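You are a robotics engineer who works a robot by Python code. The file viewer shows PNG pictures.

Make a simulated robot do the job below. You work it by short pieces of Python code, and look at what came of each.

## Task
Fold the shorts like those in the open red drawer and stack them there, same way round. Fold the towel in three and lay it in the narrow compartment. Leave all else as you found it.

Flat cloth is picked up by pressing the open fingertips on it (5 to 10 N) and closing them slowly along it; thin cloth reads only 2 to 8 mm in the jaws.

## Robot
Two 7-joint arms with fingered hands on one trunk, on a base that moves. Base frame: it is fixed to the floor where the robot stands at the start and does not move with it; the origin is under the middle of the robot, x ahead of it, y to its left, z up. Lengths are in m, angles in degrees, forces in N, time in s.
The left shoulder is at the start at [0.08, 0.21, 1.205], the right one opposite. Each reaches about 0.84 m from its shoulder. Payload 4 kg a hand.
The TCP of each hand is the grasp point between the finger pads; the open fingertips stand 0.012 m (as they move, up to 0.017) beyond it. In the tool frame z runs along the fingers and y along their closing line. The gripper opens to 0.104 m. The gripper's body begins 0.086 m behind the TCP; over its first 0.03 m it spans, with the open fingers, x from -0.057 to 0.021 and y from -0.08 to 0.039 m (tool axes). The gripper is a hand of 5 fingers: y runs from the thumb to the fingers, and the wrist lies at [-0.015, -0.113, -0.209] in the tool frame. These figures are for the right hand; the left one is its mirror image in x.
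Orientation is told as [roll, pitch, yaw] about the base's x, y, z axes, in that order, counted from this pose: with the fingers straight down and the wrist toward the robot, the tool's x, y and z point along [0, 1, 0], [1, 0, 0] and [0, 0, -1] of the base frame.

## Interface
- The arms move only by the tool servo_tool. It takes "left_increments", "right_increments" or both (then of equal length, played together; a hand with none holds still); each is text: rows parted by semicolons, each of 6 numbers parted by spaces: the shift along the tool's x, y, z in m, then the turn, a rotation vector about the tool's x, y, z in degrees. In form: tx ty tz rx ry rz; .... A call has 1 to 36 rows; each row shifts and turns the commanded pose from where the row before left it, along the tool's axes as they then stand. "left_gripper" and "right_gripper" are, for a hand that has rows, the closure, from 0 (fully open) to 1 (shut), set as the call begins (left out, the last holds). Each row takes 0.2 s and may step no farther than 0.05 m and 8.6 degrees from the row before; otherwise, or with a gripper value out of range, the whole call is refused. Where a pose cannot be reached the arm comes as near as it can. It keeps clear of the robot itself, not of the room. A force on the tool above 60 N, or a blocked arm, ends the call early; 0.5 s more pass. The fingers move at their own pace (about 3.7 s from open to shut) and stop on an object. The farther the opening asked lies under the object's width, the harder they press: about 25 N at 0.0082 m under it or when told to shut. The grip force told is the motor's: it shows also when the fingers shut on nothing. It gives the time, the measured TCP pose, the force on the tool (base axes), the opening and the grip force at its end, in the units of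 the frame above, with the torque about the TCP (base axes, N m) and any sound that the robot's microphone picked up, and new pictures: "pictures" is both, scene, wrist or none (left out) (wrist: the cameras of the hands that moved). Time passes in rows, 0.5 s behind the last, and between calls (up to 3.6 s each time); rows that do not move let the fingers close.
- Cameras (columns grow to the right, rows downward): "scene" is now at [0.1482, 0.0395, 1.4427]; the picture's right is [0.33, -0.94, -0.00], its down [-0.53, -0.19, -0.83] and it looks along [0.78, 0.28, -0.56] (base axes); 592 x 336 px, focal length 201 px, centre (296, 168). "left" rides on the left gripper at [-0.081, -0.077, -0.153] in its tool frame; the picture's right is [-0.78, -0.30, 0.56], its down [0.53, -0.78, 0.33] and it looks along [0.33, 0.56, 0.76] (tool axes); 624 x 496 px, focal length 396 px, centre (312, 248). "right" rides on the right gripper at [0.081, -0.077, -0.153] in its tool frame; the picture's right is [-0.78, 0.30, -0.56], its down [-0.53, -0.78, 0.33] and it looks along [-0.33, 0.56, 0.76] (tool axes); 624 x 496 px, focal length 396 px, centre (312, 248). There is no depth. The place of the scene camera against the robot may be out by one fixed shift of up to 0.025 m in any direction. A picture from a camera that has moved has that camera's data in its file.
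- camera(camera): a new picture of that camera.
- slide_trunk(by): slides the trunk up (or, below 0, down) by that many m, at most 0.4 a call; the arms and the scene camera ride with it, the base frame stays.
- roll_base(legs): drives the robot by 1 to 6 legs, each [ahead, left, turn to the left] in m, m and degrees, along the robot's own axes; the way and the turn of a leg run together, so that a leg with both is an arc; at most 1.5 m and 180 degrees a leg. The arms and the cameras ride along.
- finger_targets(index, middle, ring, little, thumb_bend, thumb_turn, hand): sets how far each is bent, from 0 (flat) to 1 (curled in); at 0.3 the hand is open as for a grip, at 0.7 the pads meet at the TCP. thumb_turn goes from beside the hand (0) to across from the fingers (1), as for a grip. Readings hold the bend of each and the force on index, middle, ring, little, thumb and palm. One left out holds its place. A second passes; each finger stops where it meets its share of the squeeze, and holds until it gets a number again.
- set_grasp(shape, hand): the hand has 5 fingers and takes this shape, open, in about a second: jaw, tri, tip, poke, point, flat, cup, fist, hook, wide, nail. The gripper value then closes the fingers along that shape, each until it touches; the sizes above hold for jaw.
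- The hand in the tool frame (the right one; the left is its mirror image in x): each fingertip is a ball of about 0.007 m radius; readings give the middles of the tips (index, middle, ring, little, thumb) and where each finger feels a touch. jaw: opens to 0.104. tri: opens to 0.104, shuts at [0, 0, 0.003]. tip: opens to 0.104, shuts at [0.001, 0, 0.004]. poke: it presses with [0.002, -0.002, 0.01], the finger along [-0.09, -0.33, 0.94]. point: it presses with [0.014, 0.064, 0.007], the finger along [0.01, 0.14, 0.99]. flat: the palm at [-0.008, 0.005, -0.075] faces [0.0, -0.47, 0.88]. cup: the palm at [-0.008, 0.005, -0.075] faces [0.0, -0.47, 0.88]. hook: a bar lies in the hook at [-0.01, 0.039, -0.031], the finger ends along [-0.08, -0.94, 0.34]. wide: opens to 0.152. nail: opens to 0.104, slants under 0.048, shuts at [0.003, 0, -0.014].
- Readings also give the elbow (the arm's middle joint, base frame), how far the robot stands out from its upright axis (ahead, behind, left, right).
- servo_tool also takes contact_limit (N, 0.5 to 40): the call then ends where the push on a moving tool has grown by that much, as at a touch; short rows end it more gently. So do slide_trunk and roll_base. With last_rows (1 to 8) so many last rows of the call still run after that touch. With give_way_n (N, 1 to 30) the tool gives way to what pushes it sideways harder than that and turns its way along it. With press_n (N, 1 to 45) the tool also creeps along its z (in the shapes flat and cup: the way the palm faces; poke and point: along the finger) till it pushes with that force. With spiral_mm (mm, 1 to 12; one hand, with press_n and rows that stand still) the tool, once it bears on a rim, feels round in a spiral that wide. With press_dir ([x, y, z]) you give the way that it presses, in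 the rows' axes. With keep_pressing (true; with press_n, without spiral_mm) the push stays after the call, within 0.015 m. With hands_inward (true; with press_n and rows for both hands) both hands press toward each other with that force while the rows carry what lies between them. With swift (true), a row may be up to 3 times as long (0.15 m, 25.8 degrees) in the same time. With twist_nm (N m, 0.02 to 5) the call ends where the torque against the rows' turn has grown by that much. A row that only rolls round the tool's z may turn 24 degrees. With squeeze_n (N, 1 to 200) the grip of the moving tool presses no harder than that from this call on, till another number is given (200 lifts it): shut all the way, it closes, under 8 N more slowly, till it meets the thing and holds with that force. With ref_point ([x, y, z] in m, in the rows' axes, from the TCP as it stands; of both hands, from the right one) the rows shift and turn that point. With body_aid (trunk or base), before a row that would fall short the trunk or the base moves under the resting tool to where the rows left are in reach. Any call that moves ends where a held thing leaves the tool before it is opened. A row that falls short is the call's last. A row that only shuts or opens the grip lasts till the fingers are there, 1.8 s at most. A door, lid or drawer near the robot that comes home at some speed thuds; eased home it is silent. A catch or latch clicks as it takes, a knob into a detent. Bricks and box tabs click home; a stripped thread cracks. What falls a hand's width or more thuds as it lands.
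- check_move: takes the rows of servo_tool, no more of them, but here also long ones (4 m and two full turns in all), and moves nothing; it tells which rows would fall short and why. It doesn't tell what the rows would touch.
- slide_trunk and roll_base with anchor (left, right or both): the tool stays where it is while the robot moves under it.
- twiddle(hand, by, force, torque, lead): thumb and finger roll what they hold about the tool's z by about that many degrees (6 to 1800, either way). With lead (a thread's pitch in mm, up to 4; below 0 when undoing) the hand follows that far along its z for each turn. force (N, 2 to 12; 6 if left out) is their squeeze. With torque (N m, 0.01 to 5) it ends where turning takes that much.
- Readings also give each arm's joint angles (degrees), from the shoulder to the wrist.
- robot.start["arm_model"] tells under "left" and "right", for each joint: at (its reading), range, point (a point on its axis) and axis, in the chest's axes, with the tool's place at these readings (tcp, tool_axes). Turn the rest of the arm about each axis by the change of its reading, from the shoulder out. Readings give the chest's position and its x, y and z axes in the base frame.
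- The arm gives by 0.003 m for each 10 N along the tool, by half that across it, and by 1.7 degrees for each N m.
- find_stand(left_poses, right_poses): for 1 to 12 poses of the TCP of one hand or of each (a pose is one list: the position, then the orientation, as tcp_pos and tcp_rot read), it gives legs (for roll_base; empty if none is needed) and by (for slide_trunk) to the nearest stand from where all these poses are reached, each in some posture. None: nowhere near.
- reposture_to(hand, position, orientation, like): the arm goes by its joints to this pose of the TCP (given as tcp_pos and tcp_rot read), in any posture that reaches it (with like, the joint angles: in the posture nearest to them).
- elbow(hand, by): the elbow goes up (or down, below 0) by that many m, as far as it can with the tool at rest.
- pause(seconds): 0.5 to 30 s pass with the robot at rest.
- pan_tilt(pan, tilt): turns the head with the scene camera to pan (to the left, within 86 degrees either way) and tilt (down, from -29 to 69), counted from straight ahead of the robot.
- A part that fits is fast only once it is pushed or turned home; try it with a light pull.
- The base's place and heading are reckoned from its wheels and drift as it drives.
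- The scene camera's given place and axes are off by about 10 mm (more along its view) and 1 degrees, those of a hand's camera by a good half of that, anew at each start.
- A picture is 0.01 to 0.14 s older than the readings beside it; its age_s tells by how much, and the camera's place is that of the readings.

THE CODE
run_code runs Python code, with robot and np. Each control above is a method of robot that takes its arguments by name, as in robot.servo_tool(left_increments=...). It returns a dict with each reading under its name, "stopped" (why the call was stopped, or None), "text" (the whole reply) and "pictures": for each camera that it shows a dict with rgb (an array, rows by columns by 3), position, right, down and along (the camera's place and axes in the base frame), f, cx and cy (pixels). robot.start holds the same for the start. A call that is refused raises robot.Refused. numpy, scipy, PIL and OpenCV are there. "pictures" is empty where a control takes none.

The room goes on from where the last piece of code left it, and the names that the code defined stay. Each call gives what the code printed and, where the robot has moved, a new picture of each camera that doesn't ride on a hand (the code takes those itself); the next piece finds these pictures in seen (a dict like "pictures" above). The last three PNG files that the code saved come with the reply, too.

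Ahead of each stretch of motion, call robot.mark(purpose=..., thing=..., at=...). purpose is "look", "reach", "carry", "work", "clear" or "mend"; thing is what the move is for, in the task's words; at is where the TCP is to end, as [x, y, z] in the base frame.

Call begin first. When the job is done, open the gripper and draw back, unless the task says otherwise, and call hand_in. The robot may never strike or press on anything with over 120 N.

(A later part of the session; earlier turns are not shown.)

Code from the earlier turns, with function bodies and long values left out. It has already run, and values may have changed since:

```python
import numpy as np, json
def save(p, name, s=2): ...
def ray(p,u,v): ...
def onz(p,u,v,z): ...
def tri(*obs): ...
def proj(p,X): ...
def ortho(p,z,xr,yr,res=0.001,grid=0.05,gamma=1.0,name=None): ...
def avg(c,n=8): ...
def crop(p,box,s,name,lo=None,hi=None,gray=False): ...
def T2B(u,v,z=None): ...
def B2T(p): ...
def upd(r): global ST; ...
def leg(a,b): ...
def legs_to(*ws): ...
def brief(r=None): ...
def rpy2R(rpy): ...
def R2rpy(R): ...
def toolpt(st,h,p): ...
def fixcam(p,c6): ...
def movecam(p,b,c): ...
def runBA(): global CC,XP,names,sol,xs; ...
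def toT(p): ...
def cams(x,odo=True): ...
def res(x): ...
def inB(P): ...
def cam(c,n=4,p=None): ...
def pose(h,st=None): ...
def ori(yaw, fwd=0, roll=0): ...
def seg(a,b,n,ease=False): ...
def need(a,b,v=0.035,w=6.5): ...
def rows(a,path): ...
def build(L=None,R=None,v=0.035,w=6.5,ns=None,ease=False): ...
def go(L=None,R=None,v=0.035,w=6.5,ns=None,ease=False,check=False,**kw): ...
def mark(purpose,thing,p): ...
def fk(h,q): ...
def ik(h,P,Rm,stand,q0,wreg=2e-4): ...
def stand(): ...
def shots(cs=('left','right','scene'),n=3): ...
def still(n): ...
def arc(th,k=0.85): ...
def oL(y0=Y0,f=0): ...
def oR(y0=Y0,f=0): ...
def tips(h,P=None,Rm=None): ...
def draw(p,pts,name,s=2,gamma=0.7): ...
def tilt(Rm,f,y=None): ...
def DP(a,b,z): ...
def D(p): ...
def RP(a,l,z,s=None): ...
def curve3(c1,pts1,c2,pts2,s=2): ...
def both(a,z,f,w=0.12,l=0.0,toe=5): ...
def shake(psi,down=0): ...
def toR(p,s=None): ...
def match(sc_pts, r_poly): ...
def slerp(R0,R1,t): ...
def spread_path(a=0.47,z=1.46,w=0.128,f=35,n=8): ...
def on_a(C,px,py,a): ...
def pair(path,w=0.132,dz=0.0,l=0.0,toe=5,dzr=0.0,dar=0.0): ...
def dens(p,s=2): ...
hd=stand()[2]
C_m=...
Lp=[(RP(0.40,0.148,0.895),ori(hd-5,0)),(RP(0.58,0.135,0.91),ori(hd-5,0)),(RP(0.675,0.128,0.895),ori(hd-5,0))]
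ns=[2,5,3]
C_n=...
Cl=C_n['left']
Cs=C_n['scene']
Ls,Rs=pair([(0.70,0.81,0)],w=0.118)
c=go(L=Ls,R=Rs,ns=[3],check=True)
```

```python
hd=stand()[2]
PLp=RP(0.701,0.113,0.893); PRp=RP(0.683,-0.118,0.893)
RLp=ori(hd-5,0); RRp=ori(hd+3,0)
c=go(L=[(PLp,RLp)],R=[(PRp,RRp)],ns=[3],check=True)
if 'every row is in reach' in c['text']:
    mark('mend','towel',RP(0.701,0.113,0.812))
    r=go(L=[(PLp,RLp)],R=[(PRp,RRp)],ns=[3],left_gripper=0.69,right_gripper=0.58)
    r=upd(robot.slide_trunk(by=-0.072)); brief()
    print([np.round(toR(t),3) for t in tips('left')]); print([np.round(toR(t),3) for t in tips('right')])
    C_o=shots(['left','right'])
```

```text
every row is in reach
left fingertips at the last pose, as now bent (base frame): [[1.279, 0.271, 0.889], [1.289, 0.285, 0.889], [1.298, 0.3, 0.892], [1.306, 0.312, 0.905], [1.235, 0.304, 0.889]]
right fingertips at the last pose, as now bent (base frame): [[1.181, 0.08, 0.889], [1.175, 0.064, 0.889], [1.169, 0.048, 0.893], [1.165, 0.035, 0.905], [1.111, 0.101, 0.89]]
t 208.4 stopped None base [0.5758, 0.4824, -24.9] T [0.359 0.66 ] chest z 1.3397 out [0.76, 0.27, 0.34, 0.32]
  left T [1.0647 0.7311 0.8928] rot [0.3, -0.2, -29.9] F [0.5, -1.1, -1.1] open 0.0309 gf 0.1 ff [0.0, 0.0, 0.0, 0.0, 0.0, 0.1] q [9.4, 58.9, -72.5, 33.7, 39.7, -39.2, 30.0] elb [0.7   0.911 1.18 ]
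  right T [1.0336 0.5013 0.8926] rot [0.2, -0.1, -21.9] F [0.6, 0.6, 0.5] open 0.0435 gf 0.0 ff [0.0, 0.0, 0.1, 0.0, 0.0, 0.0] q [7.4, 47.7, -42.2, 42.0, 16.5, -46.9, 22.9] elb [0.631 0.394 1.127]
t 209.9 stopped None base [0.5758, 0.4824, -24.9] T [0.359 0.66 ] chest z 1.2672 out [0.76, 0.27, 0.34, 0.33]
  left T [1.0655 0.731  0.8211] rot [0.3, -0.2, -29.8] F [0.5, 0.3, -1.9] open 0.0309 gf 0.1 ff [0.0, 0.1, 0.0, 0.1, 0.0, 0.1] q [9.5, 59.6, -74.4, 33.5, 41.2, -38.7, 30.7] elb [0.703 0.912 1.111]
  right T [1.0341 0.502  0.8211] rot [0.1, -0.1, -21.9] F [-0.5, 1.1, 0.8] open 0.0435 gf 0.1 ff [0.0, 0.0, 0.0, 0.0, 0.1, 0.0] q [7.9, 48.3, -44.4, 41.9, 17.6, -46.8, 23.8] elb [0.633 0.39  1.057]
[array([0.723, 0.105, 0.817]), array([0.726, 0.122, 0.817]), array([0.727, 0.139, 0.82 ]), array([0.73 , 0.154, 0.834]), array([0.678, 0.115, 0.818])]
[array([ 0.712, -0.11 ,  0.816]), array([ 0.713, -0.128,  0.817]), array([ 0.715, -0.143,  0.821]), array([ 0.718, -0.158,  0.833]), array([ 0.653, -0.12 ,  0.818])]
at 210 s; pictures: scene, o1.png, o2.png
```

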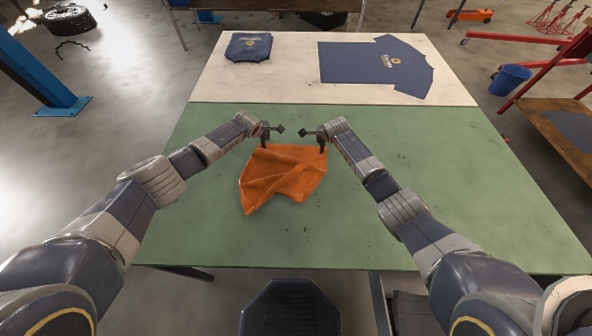

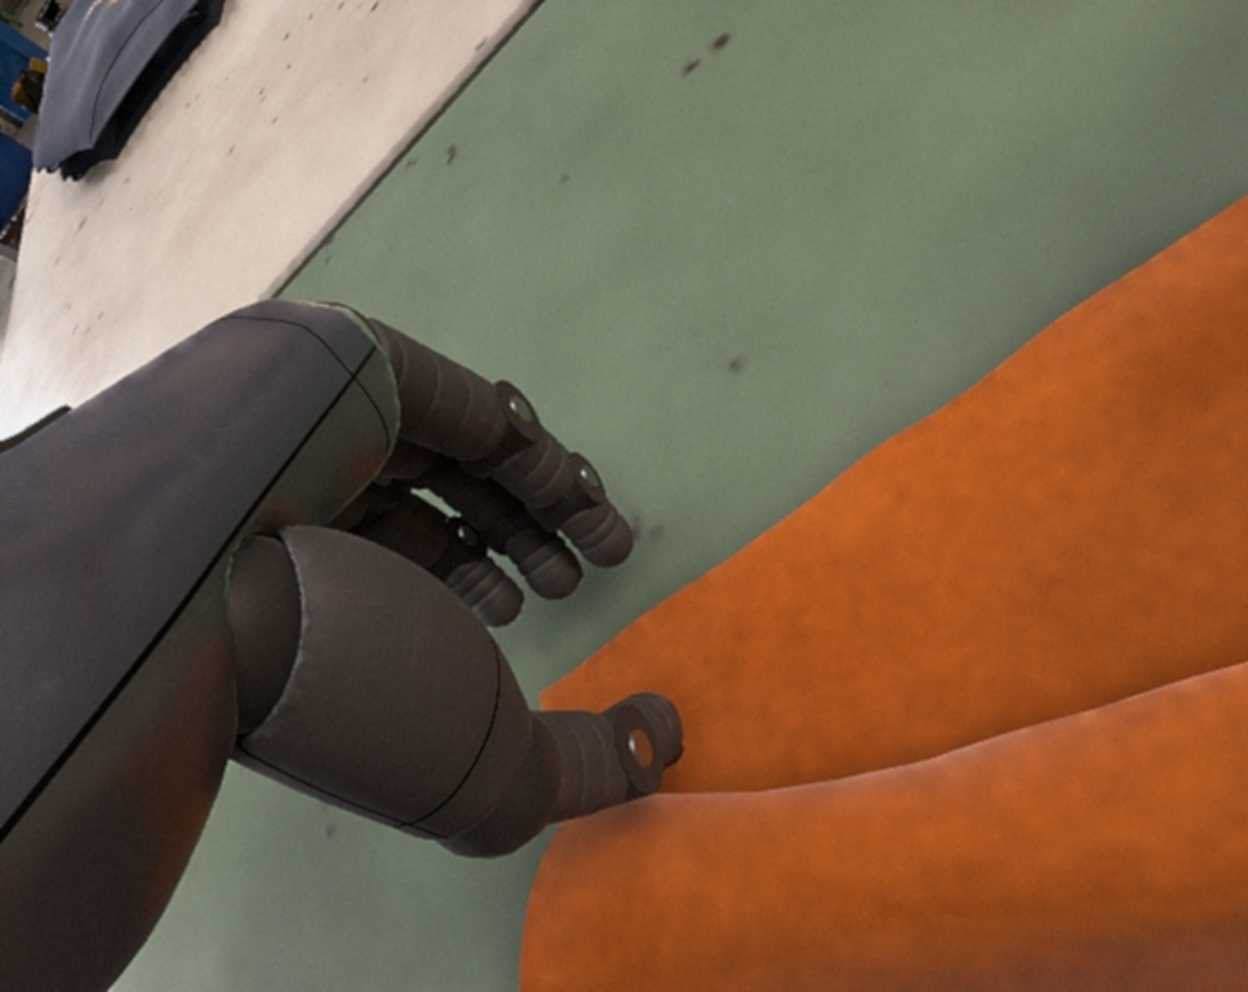

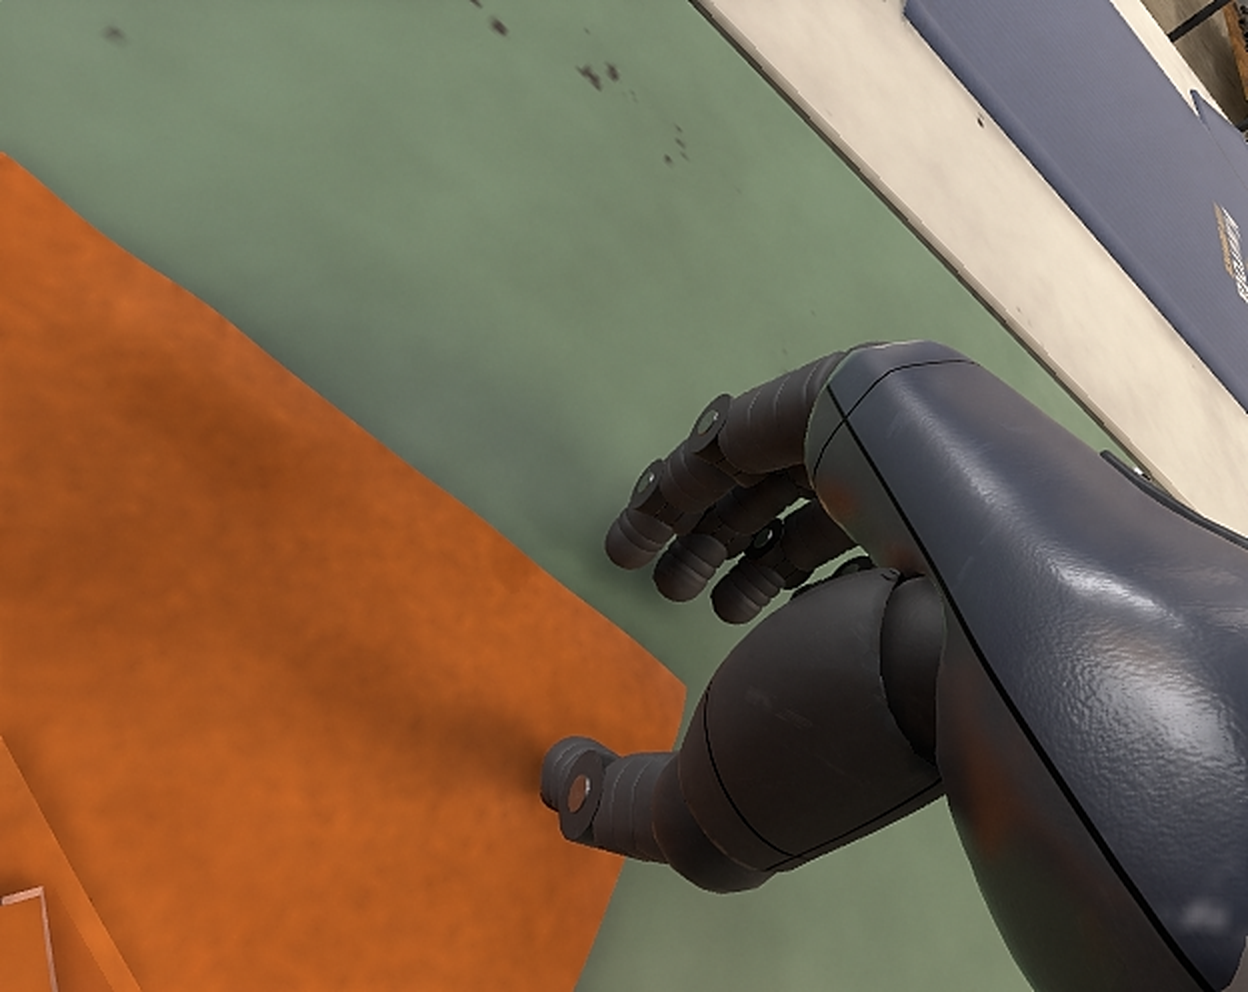

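```python
mark('mend','towel',RP(0.701,0.113,0.81))
r=upd(robot.servo_tool(left_increments=still(6),right_increments=still(6),press_n=6)); brief()
r=upd(robot.servo_tool(left_increments=still(9),right_increments=still(9),press_n=6,left_gripper=1,right_gripper=1)); brief()
C_p=shots(['left','right'])
```

```text
t 211.6 stopped None base [0.5758, 0.4824, -24.9] T [0.359 0.66 ] chest z 1.2673 out [0.76, 0.27, 0.34, 0.32]
  left T [1.0645 0.7305 0.8132] rot [0.2, -0.1, -29.9] F [-0.2, 0.5, 7.1] open 0.0316 gf 0.0 ff [0.0, 0.0, 0.1, 0.1, 0.0, 0.1] q [8.0, 59.3, -73.7, 30.6, 42.1, -37.2, 29.2] elb [0.702 0.904 1.109]
  right T [1.0335 0.5022 0.8142] rot [0.2, -0.1, -21.9] F [-0.2, 0.3, 4.7] open 0.0439 gf 0.0 ff [0.0, 0.1, 0.1, 0.0, 0.0, 0.0] q [7.1, 48.4, -44.1, 39.7, 17.9, -45.2, 23.6] elb [0.634 0.393 1.058]
t 215.6 stopped None base [0.5758, 0.4824, -24.9] T [0.359 0.66 ] chest z 1.2673 out [0.75, 0.27, 0.33, 0.32]
  left T [1.0663 0.7303 0.8116] rot [0.1, -0.5, -29.9] F [-0.6, 0.8, 5.7] open 0.0 gf 25.2 ff [0.1, 0.1, 0.1, 0.0, 0.0, 0.0] q [7.7, 59.1, -73.6, 30.0, 42.0, -36.4, 29.2] elb [0.703 0.903 1.109]
  right T [1.034  0.5014 0.8148] rot [0.2, -0.2, -21.9] F [-0.7, 0.5, 5.9] open 0.0 gf 24.4 ff [0.0, 0.0, 0.0, 0.0, 0.1, 0.0] q [7.2, 48.4, -44.1, 39.9, 17.8, -45.2, 23.5] elb [0.634 0.393 1.057]
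at 216 s; pictures: scene, o1.png, o2.png
```

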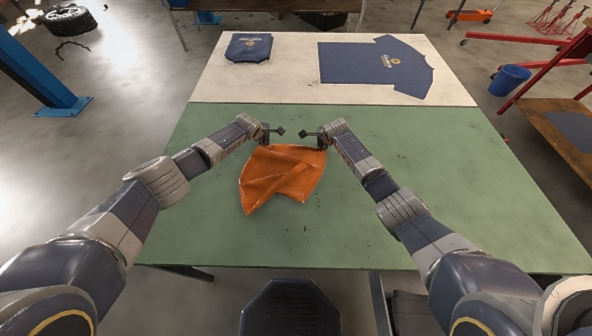

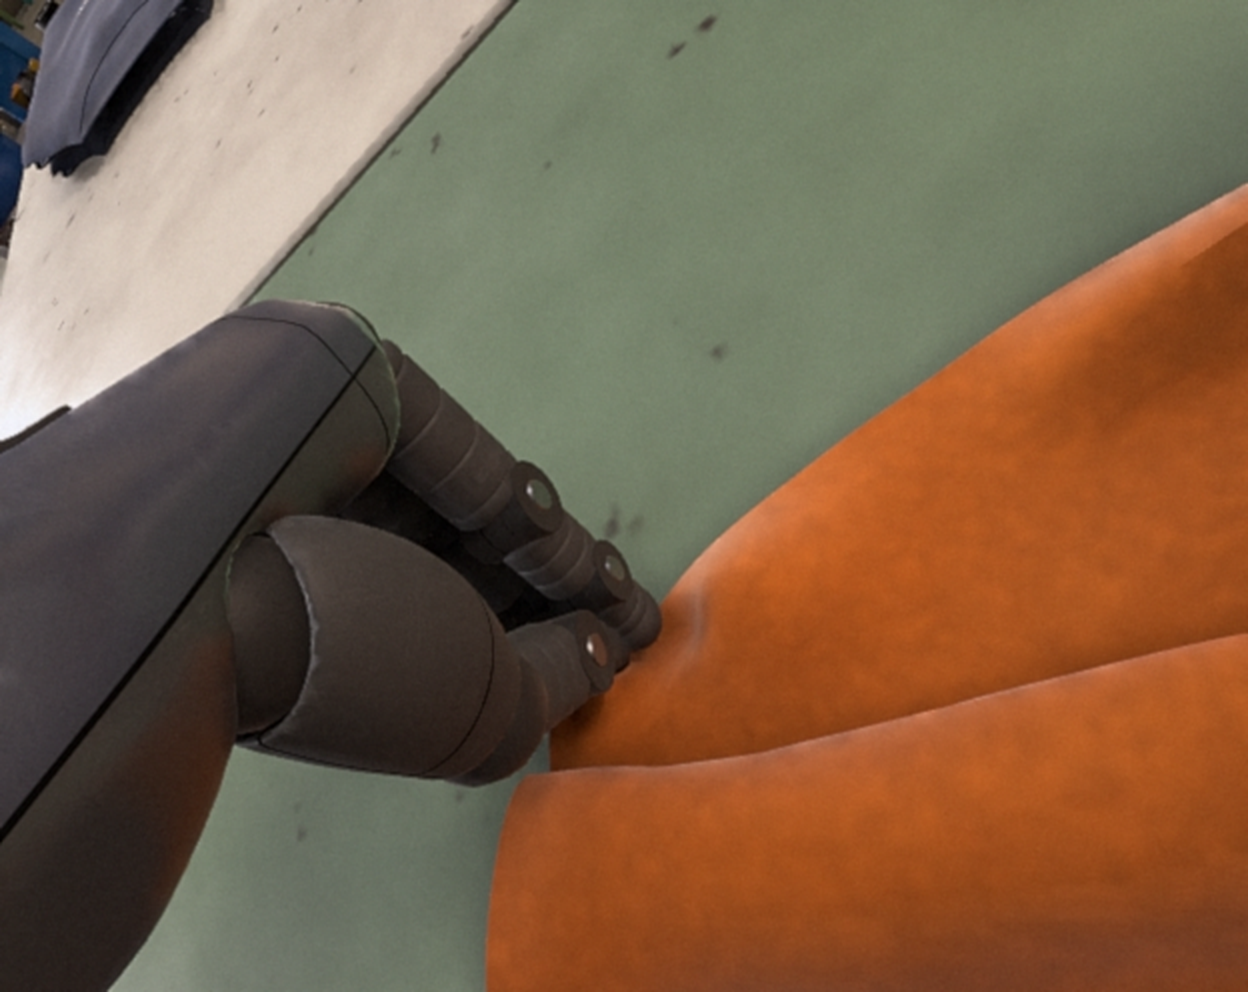

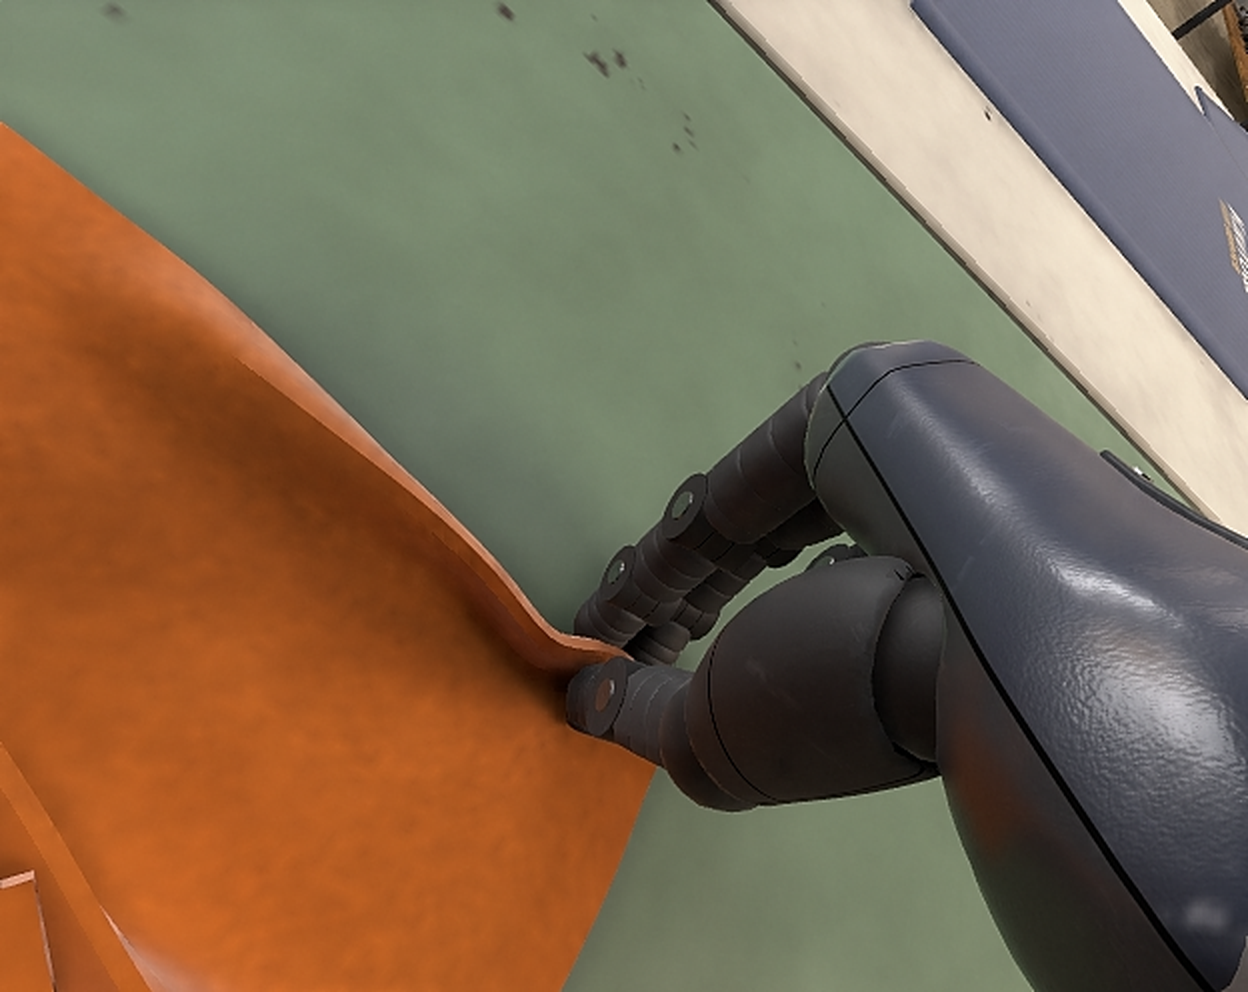

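```python
def pair2(path,wl=0.113,wr=0.118,dal=0.0,dar=0.0,dzl=0.0,dzr=0.0,toe=5):
    Ls=[];Rs=[]
    for a,z,f in path:
        Ls.append(both(a+dal,z+dzl,f,w=wl,toe=toe)[0]); Rs.append(both(a+dar,z+dzr,f,w=wr,toe=toe)[1])
    return Ls,Rs
Ls,Rs=pair2([(0.693,0.85,2),(0.695,0.96,12)])
Ls[0]=(RP(0.701,0.113,0.85),Ls[0][1]); Rs[0]=(RP(0.686,-0.118,0.85),Rs[0][1])
ns=[3,4]
c=go(L=Ls,R=Rs,ns=ns,check=True)
if 'every row is in reach' in c['text']:
    mark('mend','towel',Rs[-1][0])
    r=go(L=Ls,R=Rs,ns=ns)
    C_q=shots(['left','right','scene'])
```

```text
every row is in reach
left fingertips at the last pose, as now bent (base frame): [[1.251, 0.287, 0.953], [1.26, 0.304, 0.952], [1.268, 0.317, 0.956], [1.275, 0.33, 0.969], [1.254, 0.296, 0.955]]
right fingertips at the last pose, as now bent (base frame): [[1.163, 0.086, 0.953], [1.158, 0.073, 0.951], [1.147, 0.057, 0.956], [1.142, 0.044, 0.969], [1.147, 0.087, 0.95]]
t 217.5 stopped None base [0.5758, 0.4824, -24.9] T [0.359 0.66 ] chest z 1.2684 out [0.74, 0.27, 0.41, 0.35]
  left T [1.059  0.7318 0.9557] rot [1.1, -11.3, -29.8] F [0.7, -0.7, -2.1] open 0.0 gf 3.9 ff [0.1, 0.0, 0.0, 0.1, 0.1, 0.0] q [23.6, 62.5, -74.9, 65.3, 27.0, -52.4, 43.3] elb [0.691 0.975 1.125]
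  right T [1.0467 0.5005 0.9558] rot [-0.8, -11.6, -19.9] F [0.8, 1.8, 0.3] open 0.0 gf 24.7 ff [0.0, 0.0, 0.0, 0.1, 0.0, 0.0] q [14.4, 48.2, -43.0, 65.4, 12.6, -57.2, 23.5] elb [0.625 0.368 1.058]
at 218 s; pictures: scene, o1.png, o2.png, o3.png
```

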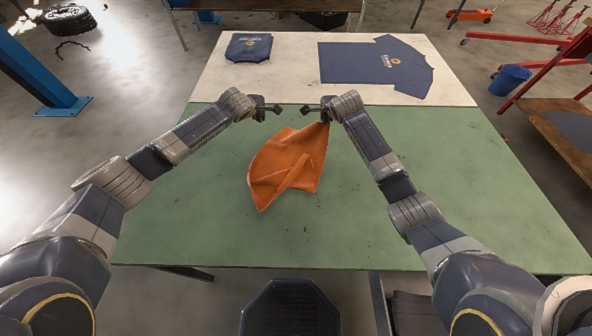

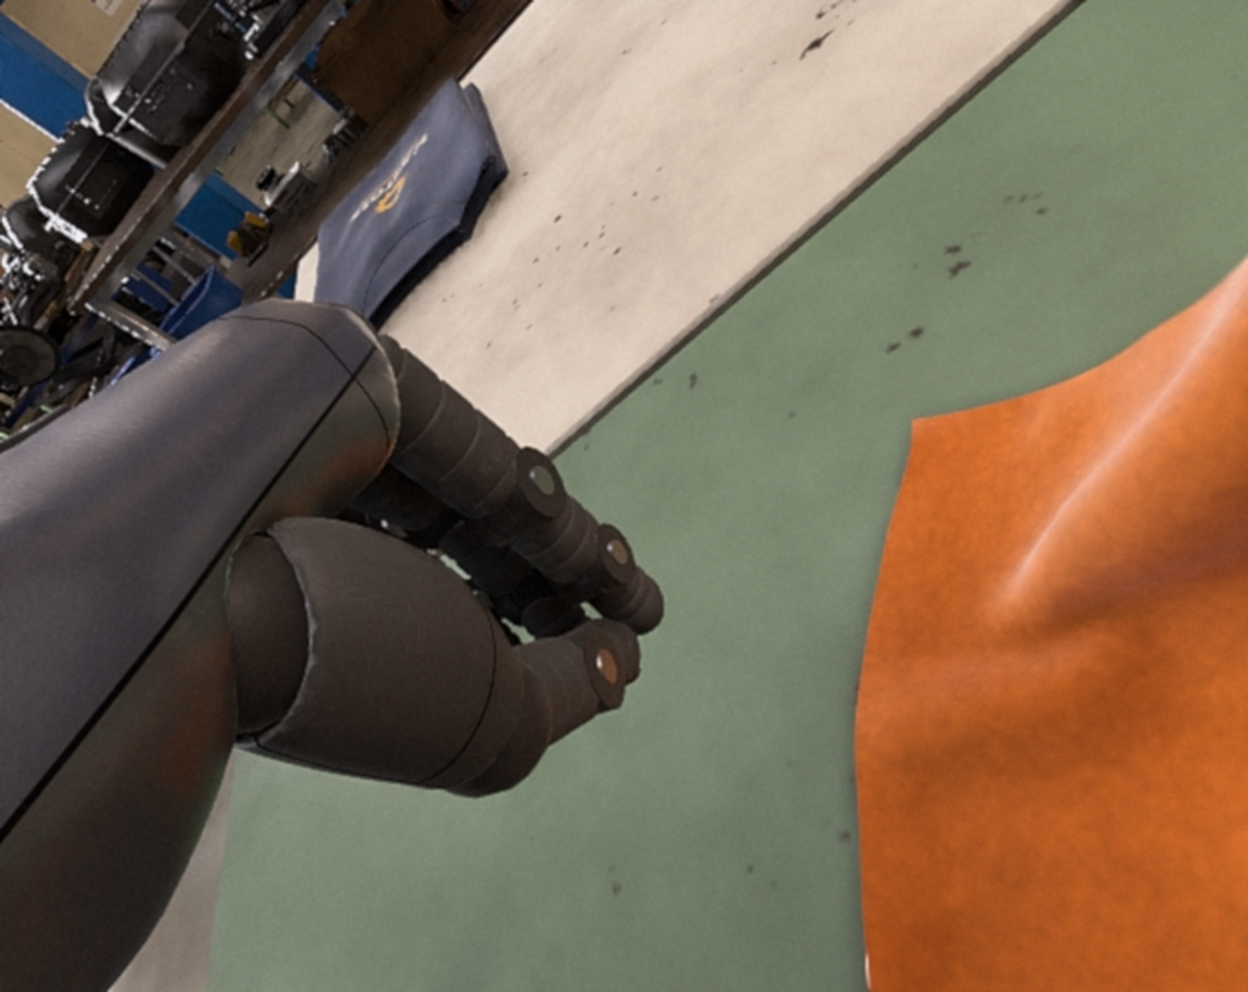

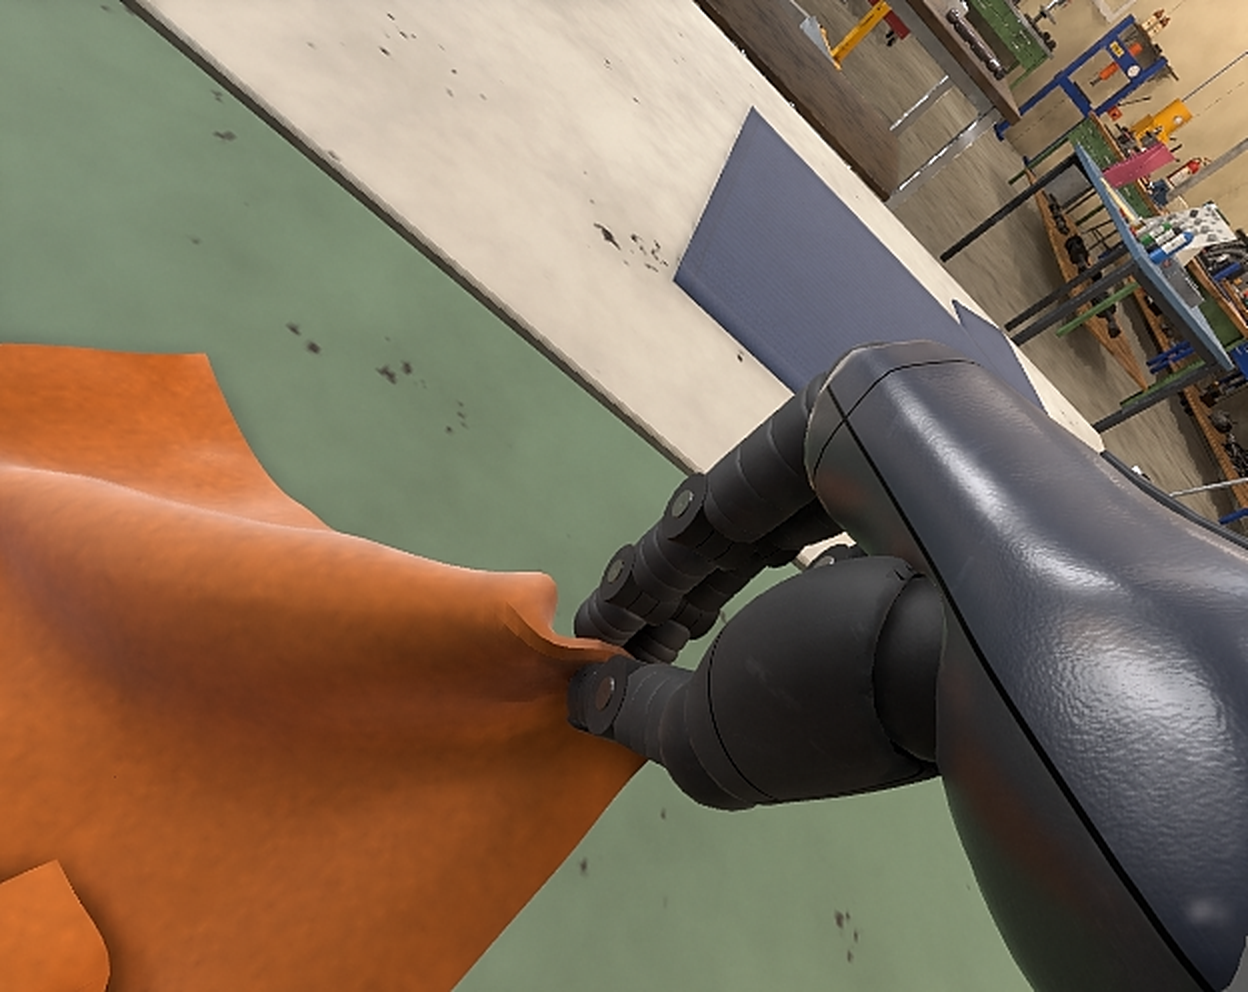

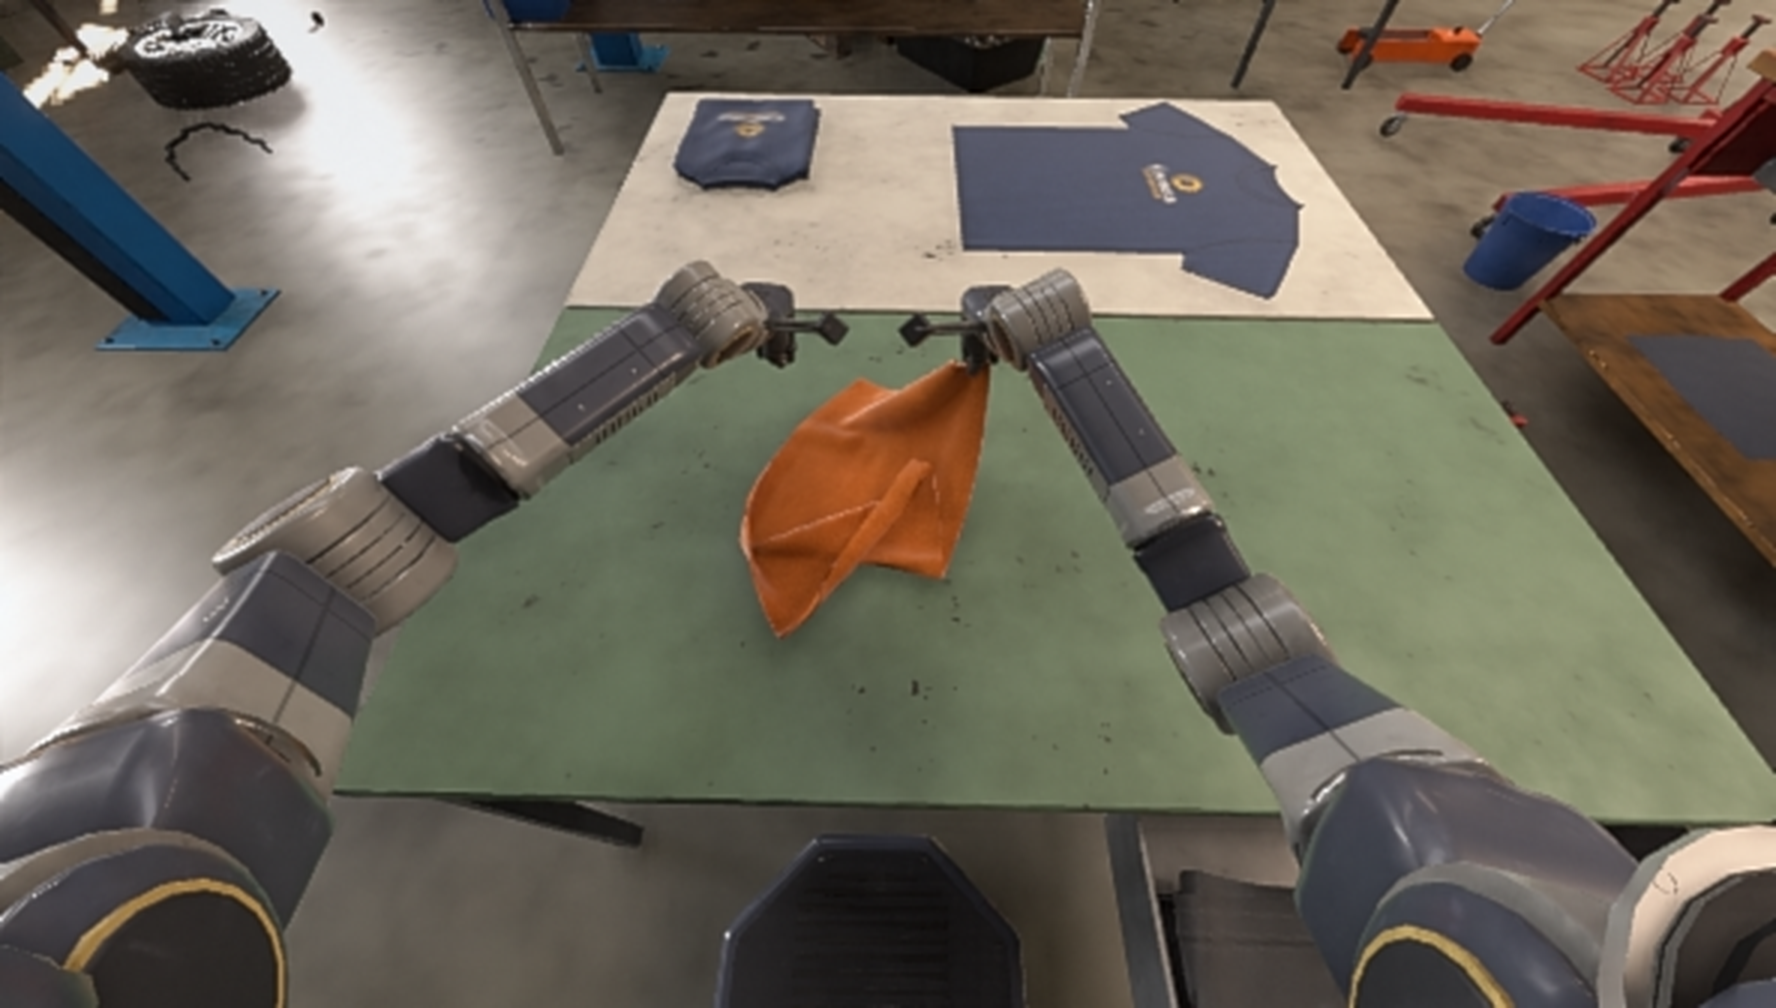

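```python
Cl,Cr,Cs=C_q['left'],C_q['right'],C_q['scene']
Dp=tri((Cl,913/2,420/2),(Cr,206/2,354/2)); print(toR(Dp[0]),Dp[1])
for x,y in [(913,420),(980,408),(1050,386),(1110,360),(1180,312)]: print('far edge',toR(onz(Cl,x/2,y/2,0.80)))
for x,y in [(905,470),(880,570),(857,720)]: print('left edge',toR(onz(Cl,x/2,y/2,0.80)))
for x,y in [(1000,610),(1060,510),(1140,415)]: print('ridge',toR(onz(Cl,x/2,y/2,0.815)))
for x,y in [(206,354),(235,420),(285,495),(330,528)]: print('far edge R',toR(onz(Cr,x/2,y/2,0.80)))
Cs=cam('scene',6)
ortho(Cs,0.80,(0.90,1.22),(0.45,0.85),res=0.0004,name='o1.png')
```

```text
[0.812 0.026 0.811] [0.0012, 0.0012]
far edge [0.82  0.026 0.8  ]
far edge [0.803 0.003 0.8  ]
far edge [ 0.792 -0.021  0.8  ]
far edge [ 0.785 -0.042  0.8  ]
far edge [ 0.784 -0.069  0.8  ]
left edge [0.801 0.041 0.8  ]
left edge [0.767 0.073 0.8  ]
left edge [0.72  0.112 0.8  ]
ridge [0.718 0.046 0.815]
ridge [0.736 0.01  0.815]
ridge [ 0.749 -0.029  0.815]
far edge R [0.823 0.029 0.8  ]
far edge R [0.804 0.003 0.8  ]
far edge R [ 0.787 -0.032  0.8  ]
far edge R [ 0.787 -0.054  0.8  ]
at 218 s; pictures: o1.png
```

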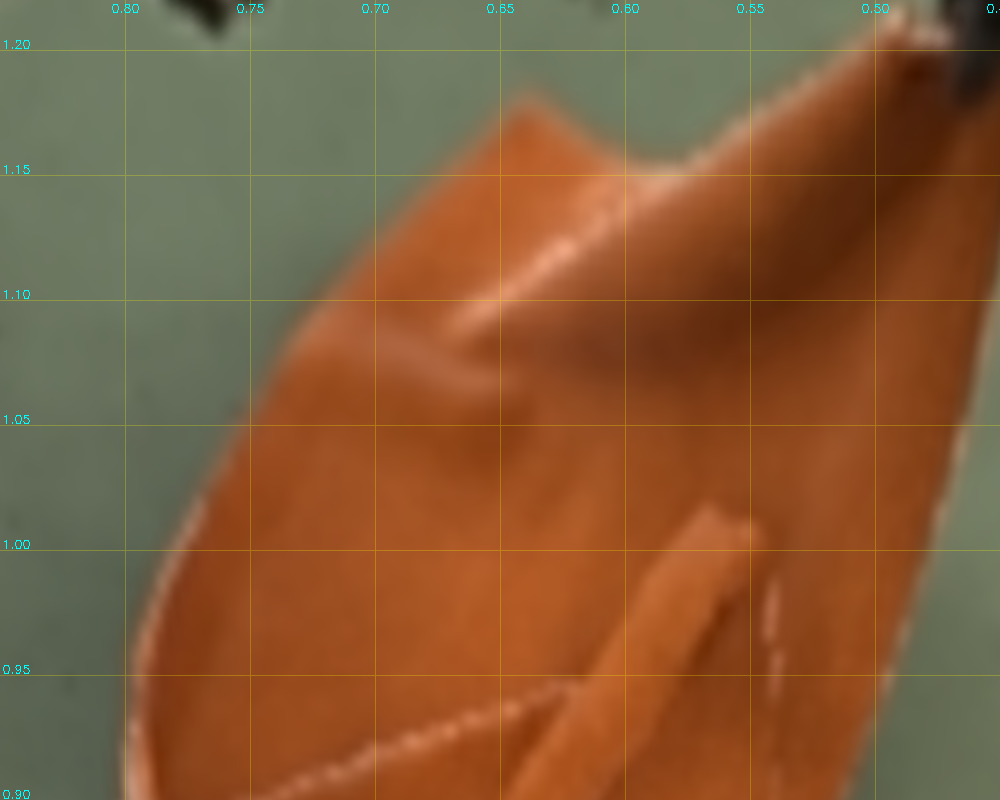

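```python
for x,y in [(600,797),(880,803),(1200,812)]: print(toR(onz(C_q['scene'],x/3,y/3,0.797)))
hd=stand()[2]
tgt=RP(0.785,0.02,0.81); Rt=ori(hd-28,0)
from scipy.spatial.transform import Rotation as Rot
def rpyB(h,P,Rm):
    return None
s=stand()
for da,dz in [(0.05,-0.10),(0.05,-0.13),(0.055,-0.13)]:
    c=go(L=[(RP(0.785-da,0.02,0.86-dz),Rt),(RP(0.785-da,0.02,0.805-dz),Rt)],R=[(RP(0.695-da,-0.118,0.955-dz),pose('right')[1])]*2,ns=[4,2],check=True)
```

```text
[0.224 0.27  0.797]
[ 0.223 -0.014  0.797]
[ 0.218 -0.336  0.797]
every row is in reach
left fingertips at the last pose, as now bent (base frame): [[1.248, 0.184, 0.901], [1.263, 0.195, 0.901], [1.276, 0.204, 0.905], [1.289, 0.212, 0.917], [1.25, 0.196, 0.904]]
right fingertips at the last pose, as now bent (base frame): [[1.118, 0.108, 1.052], [1.112, 0.096, 1.05], [1.1, 0.079, 1.055], [1.096, 0.066, 1.069], [1.101, 0.108, 1.049]]
every row is in reach
left fingertips at the last pose, as now bent (base frame): [[1.247, 0.184, 0.931], [1.263, 0.195, 0.931], [1.276, 0.204, 0.935], [1.289, 0.212, 0.947], [1.25, 0.196, 0.934]]
right fingertips at the last pose, as now bent (base frame): [[1.118, 0.108, 1.082], [1.112, 0.096, 1.08], [1.1, 0.079, 1.085], [1.096, 0.066, 1.098], [1.101, 0.108, 1.079]]
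every row is in reach
left fingertips at the last pose, as now bent (base frame): [[1.243, 0.186, 0.931], [1.258, 0.198, 0.931], [1.272, 0.206, 0.935], [1.285, 0.214, 0.947], [1.245, 0.198, 0.934]]
right fingertips at the last pose, as now bent (base frame): [[1.113, 0.11, 1.082], [1.107, 0.098, 1.08], [1.096, 0.081, 1.085], [1.091, 0.068, 1.099], [1.097, 0.111, 1.079]]
at 218 s; pictures: scene
```

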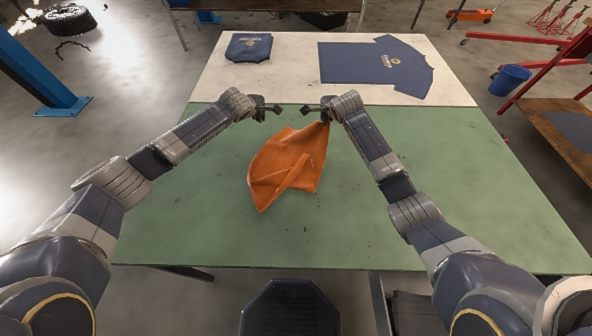

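```python
mark('mend','towel',tgt)
r=upd(robot.roll_base(legs=[[0.05,0,0]],anchor='right')); brief()
r=upd(robot.slide_trunk(by=-0.095,anchor='right')); brief()
P=tgt.copy(); P[2]=0.85
c=go(L=[(P,Rt)],ns=[5],check=True)
if 'every row is in reach' in c['text']:
    r=go(L=[(P,Rt)],ns=[7],left_gripper=0.48)
C_r=shots(['left','right','scene'])
```

```text
t 219.6 stopped None base [0.618, 0.4626, -24.7] T [0.405 0.657] chest z 1.2678 out [0.73, 0.27, 0.41, 0.36]
  left T [1.1074 0.7284 0.9566] rot [1.1, -11.4, -29.9] F [0.9, 0.2, -0.5] open 0.0 gf 3.4 ff [0.1, 0.0, 0.0, 0.0, 0.1, 0.1] q [23.6, 62.6, -74.8, 65.3, 27.1, -52.4, 43.2] elb [0.74  0.972 1.125]
  right T [1.0446 0.5008 0.9565] rot [-0.9, -11.6, -20.0] F [0.7, 0.8, -0.4] open 0.0 gf 25.3 ff [0.0, 0.1, 0.0, 0.0, 0.0, 0.0] q [19.5, 40.6, -45.8, 79.6, 9.1, -63.3, 24.9] elb [0.639 0.358 1.031]
t 221.6 stopped None base [0.6179, 0.4626, -24.7] T [0.405 0.657] chest z 1.1735 out [0.73, 0.27, 0.41, 0.36]
  left T [1.1083 0.7287 0.8622] rot [1.1, -11.4, -29.9] F [-1.2, -0.3, -1.0] open 0.0 gf 2.9 ff [0.0, 0.1, 0.1, 0.0, 0.0, 0.1] q [23.6, 62.6, -74.7, 65.3, 27.2, -52.4, 43.1] elb [0.741 0.971 1.031]
  right T [1.0458 0.5005 0.9567] rot [-0.8, -11.6, -19.9] F [0.9, 1.3, 0.8] open 0.0 gf 25.0 ff [0.0, 0.0, 0.0, 0.0, 0.0, 0.1] q [17.7, 51.0, -42.0, 84.3, 15.2, -76.8, 24.3] elb [0.679 0.35  0.973]
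every row is in reach
left fingertips at the last pose, as now bent (base frame): [[1.293, 0.163, 0.845], [1.307, 0.174, 0.845], [1.321, 0.183, 0.849], [1.335, 0.191, 0.861], [1.295, 0.175, 0.848]]
t 223.5 stopped None base [0.6179, 0.4626, -24.7] T [0.405 0.657] chest z 1.1735 out [0.81, 0.27, 0.28, 0.36]
  left T [1.144  0.6317 0.8484] rot [-0.1, 0.3, -52.9] F [0.6, -0.2, -0.7] open 0.053 gf 0.1 ff [0.1, 0.1, 0.1, 0.0, 0.1, 0.0] q [-4.2, 74.4, -62.4, 18.5, 65.3, -47.0, -10.1] elb [0.786 0.842 1.084]
  right T [1.0457 0.4996 0.9558] rot [-0.8, -11.6, -19.9] F [0.6, 0.7, 0.6] open 0.0 gf 25.5 ff [0.0, 0.0, 0.0, 0.0, 0.0, 0.1] q [17.7, 50.9, -42.0, 84.4, 15.1, -76.8, 24.3] elb [0.678 0.35  0.973]
at 224 s; pictures: scene, o1.png, o2.png, o3.png
```

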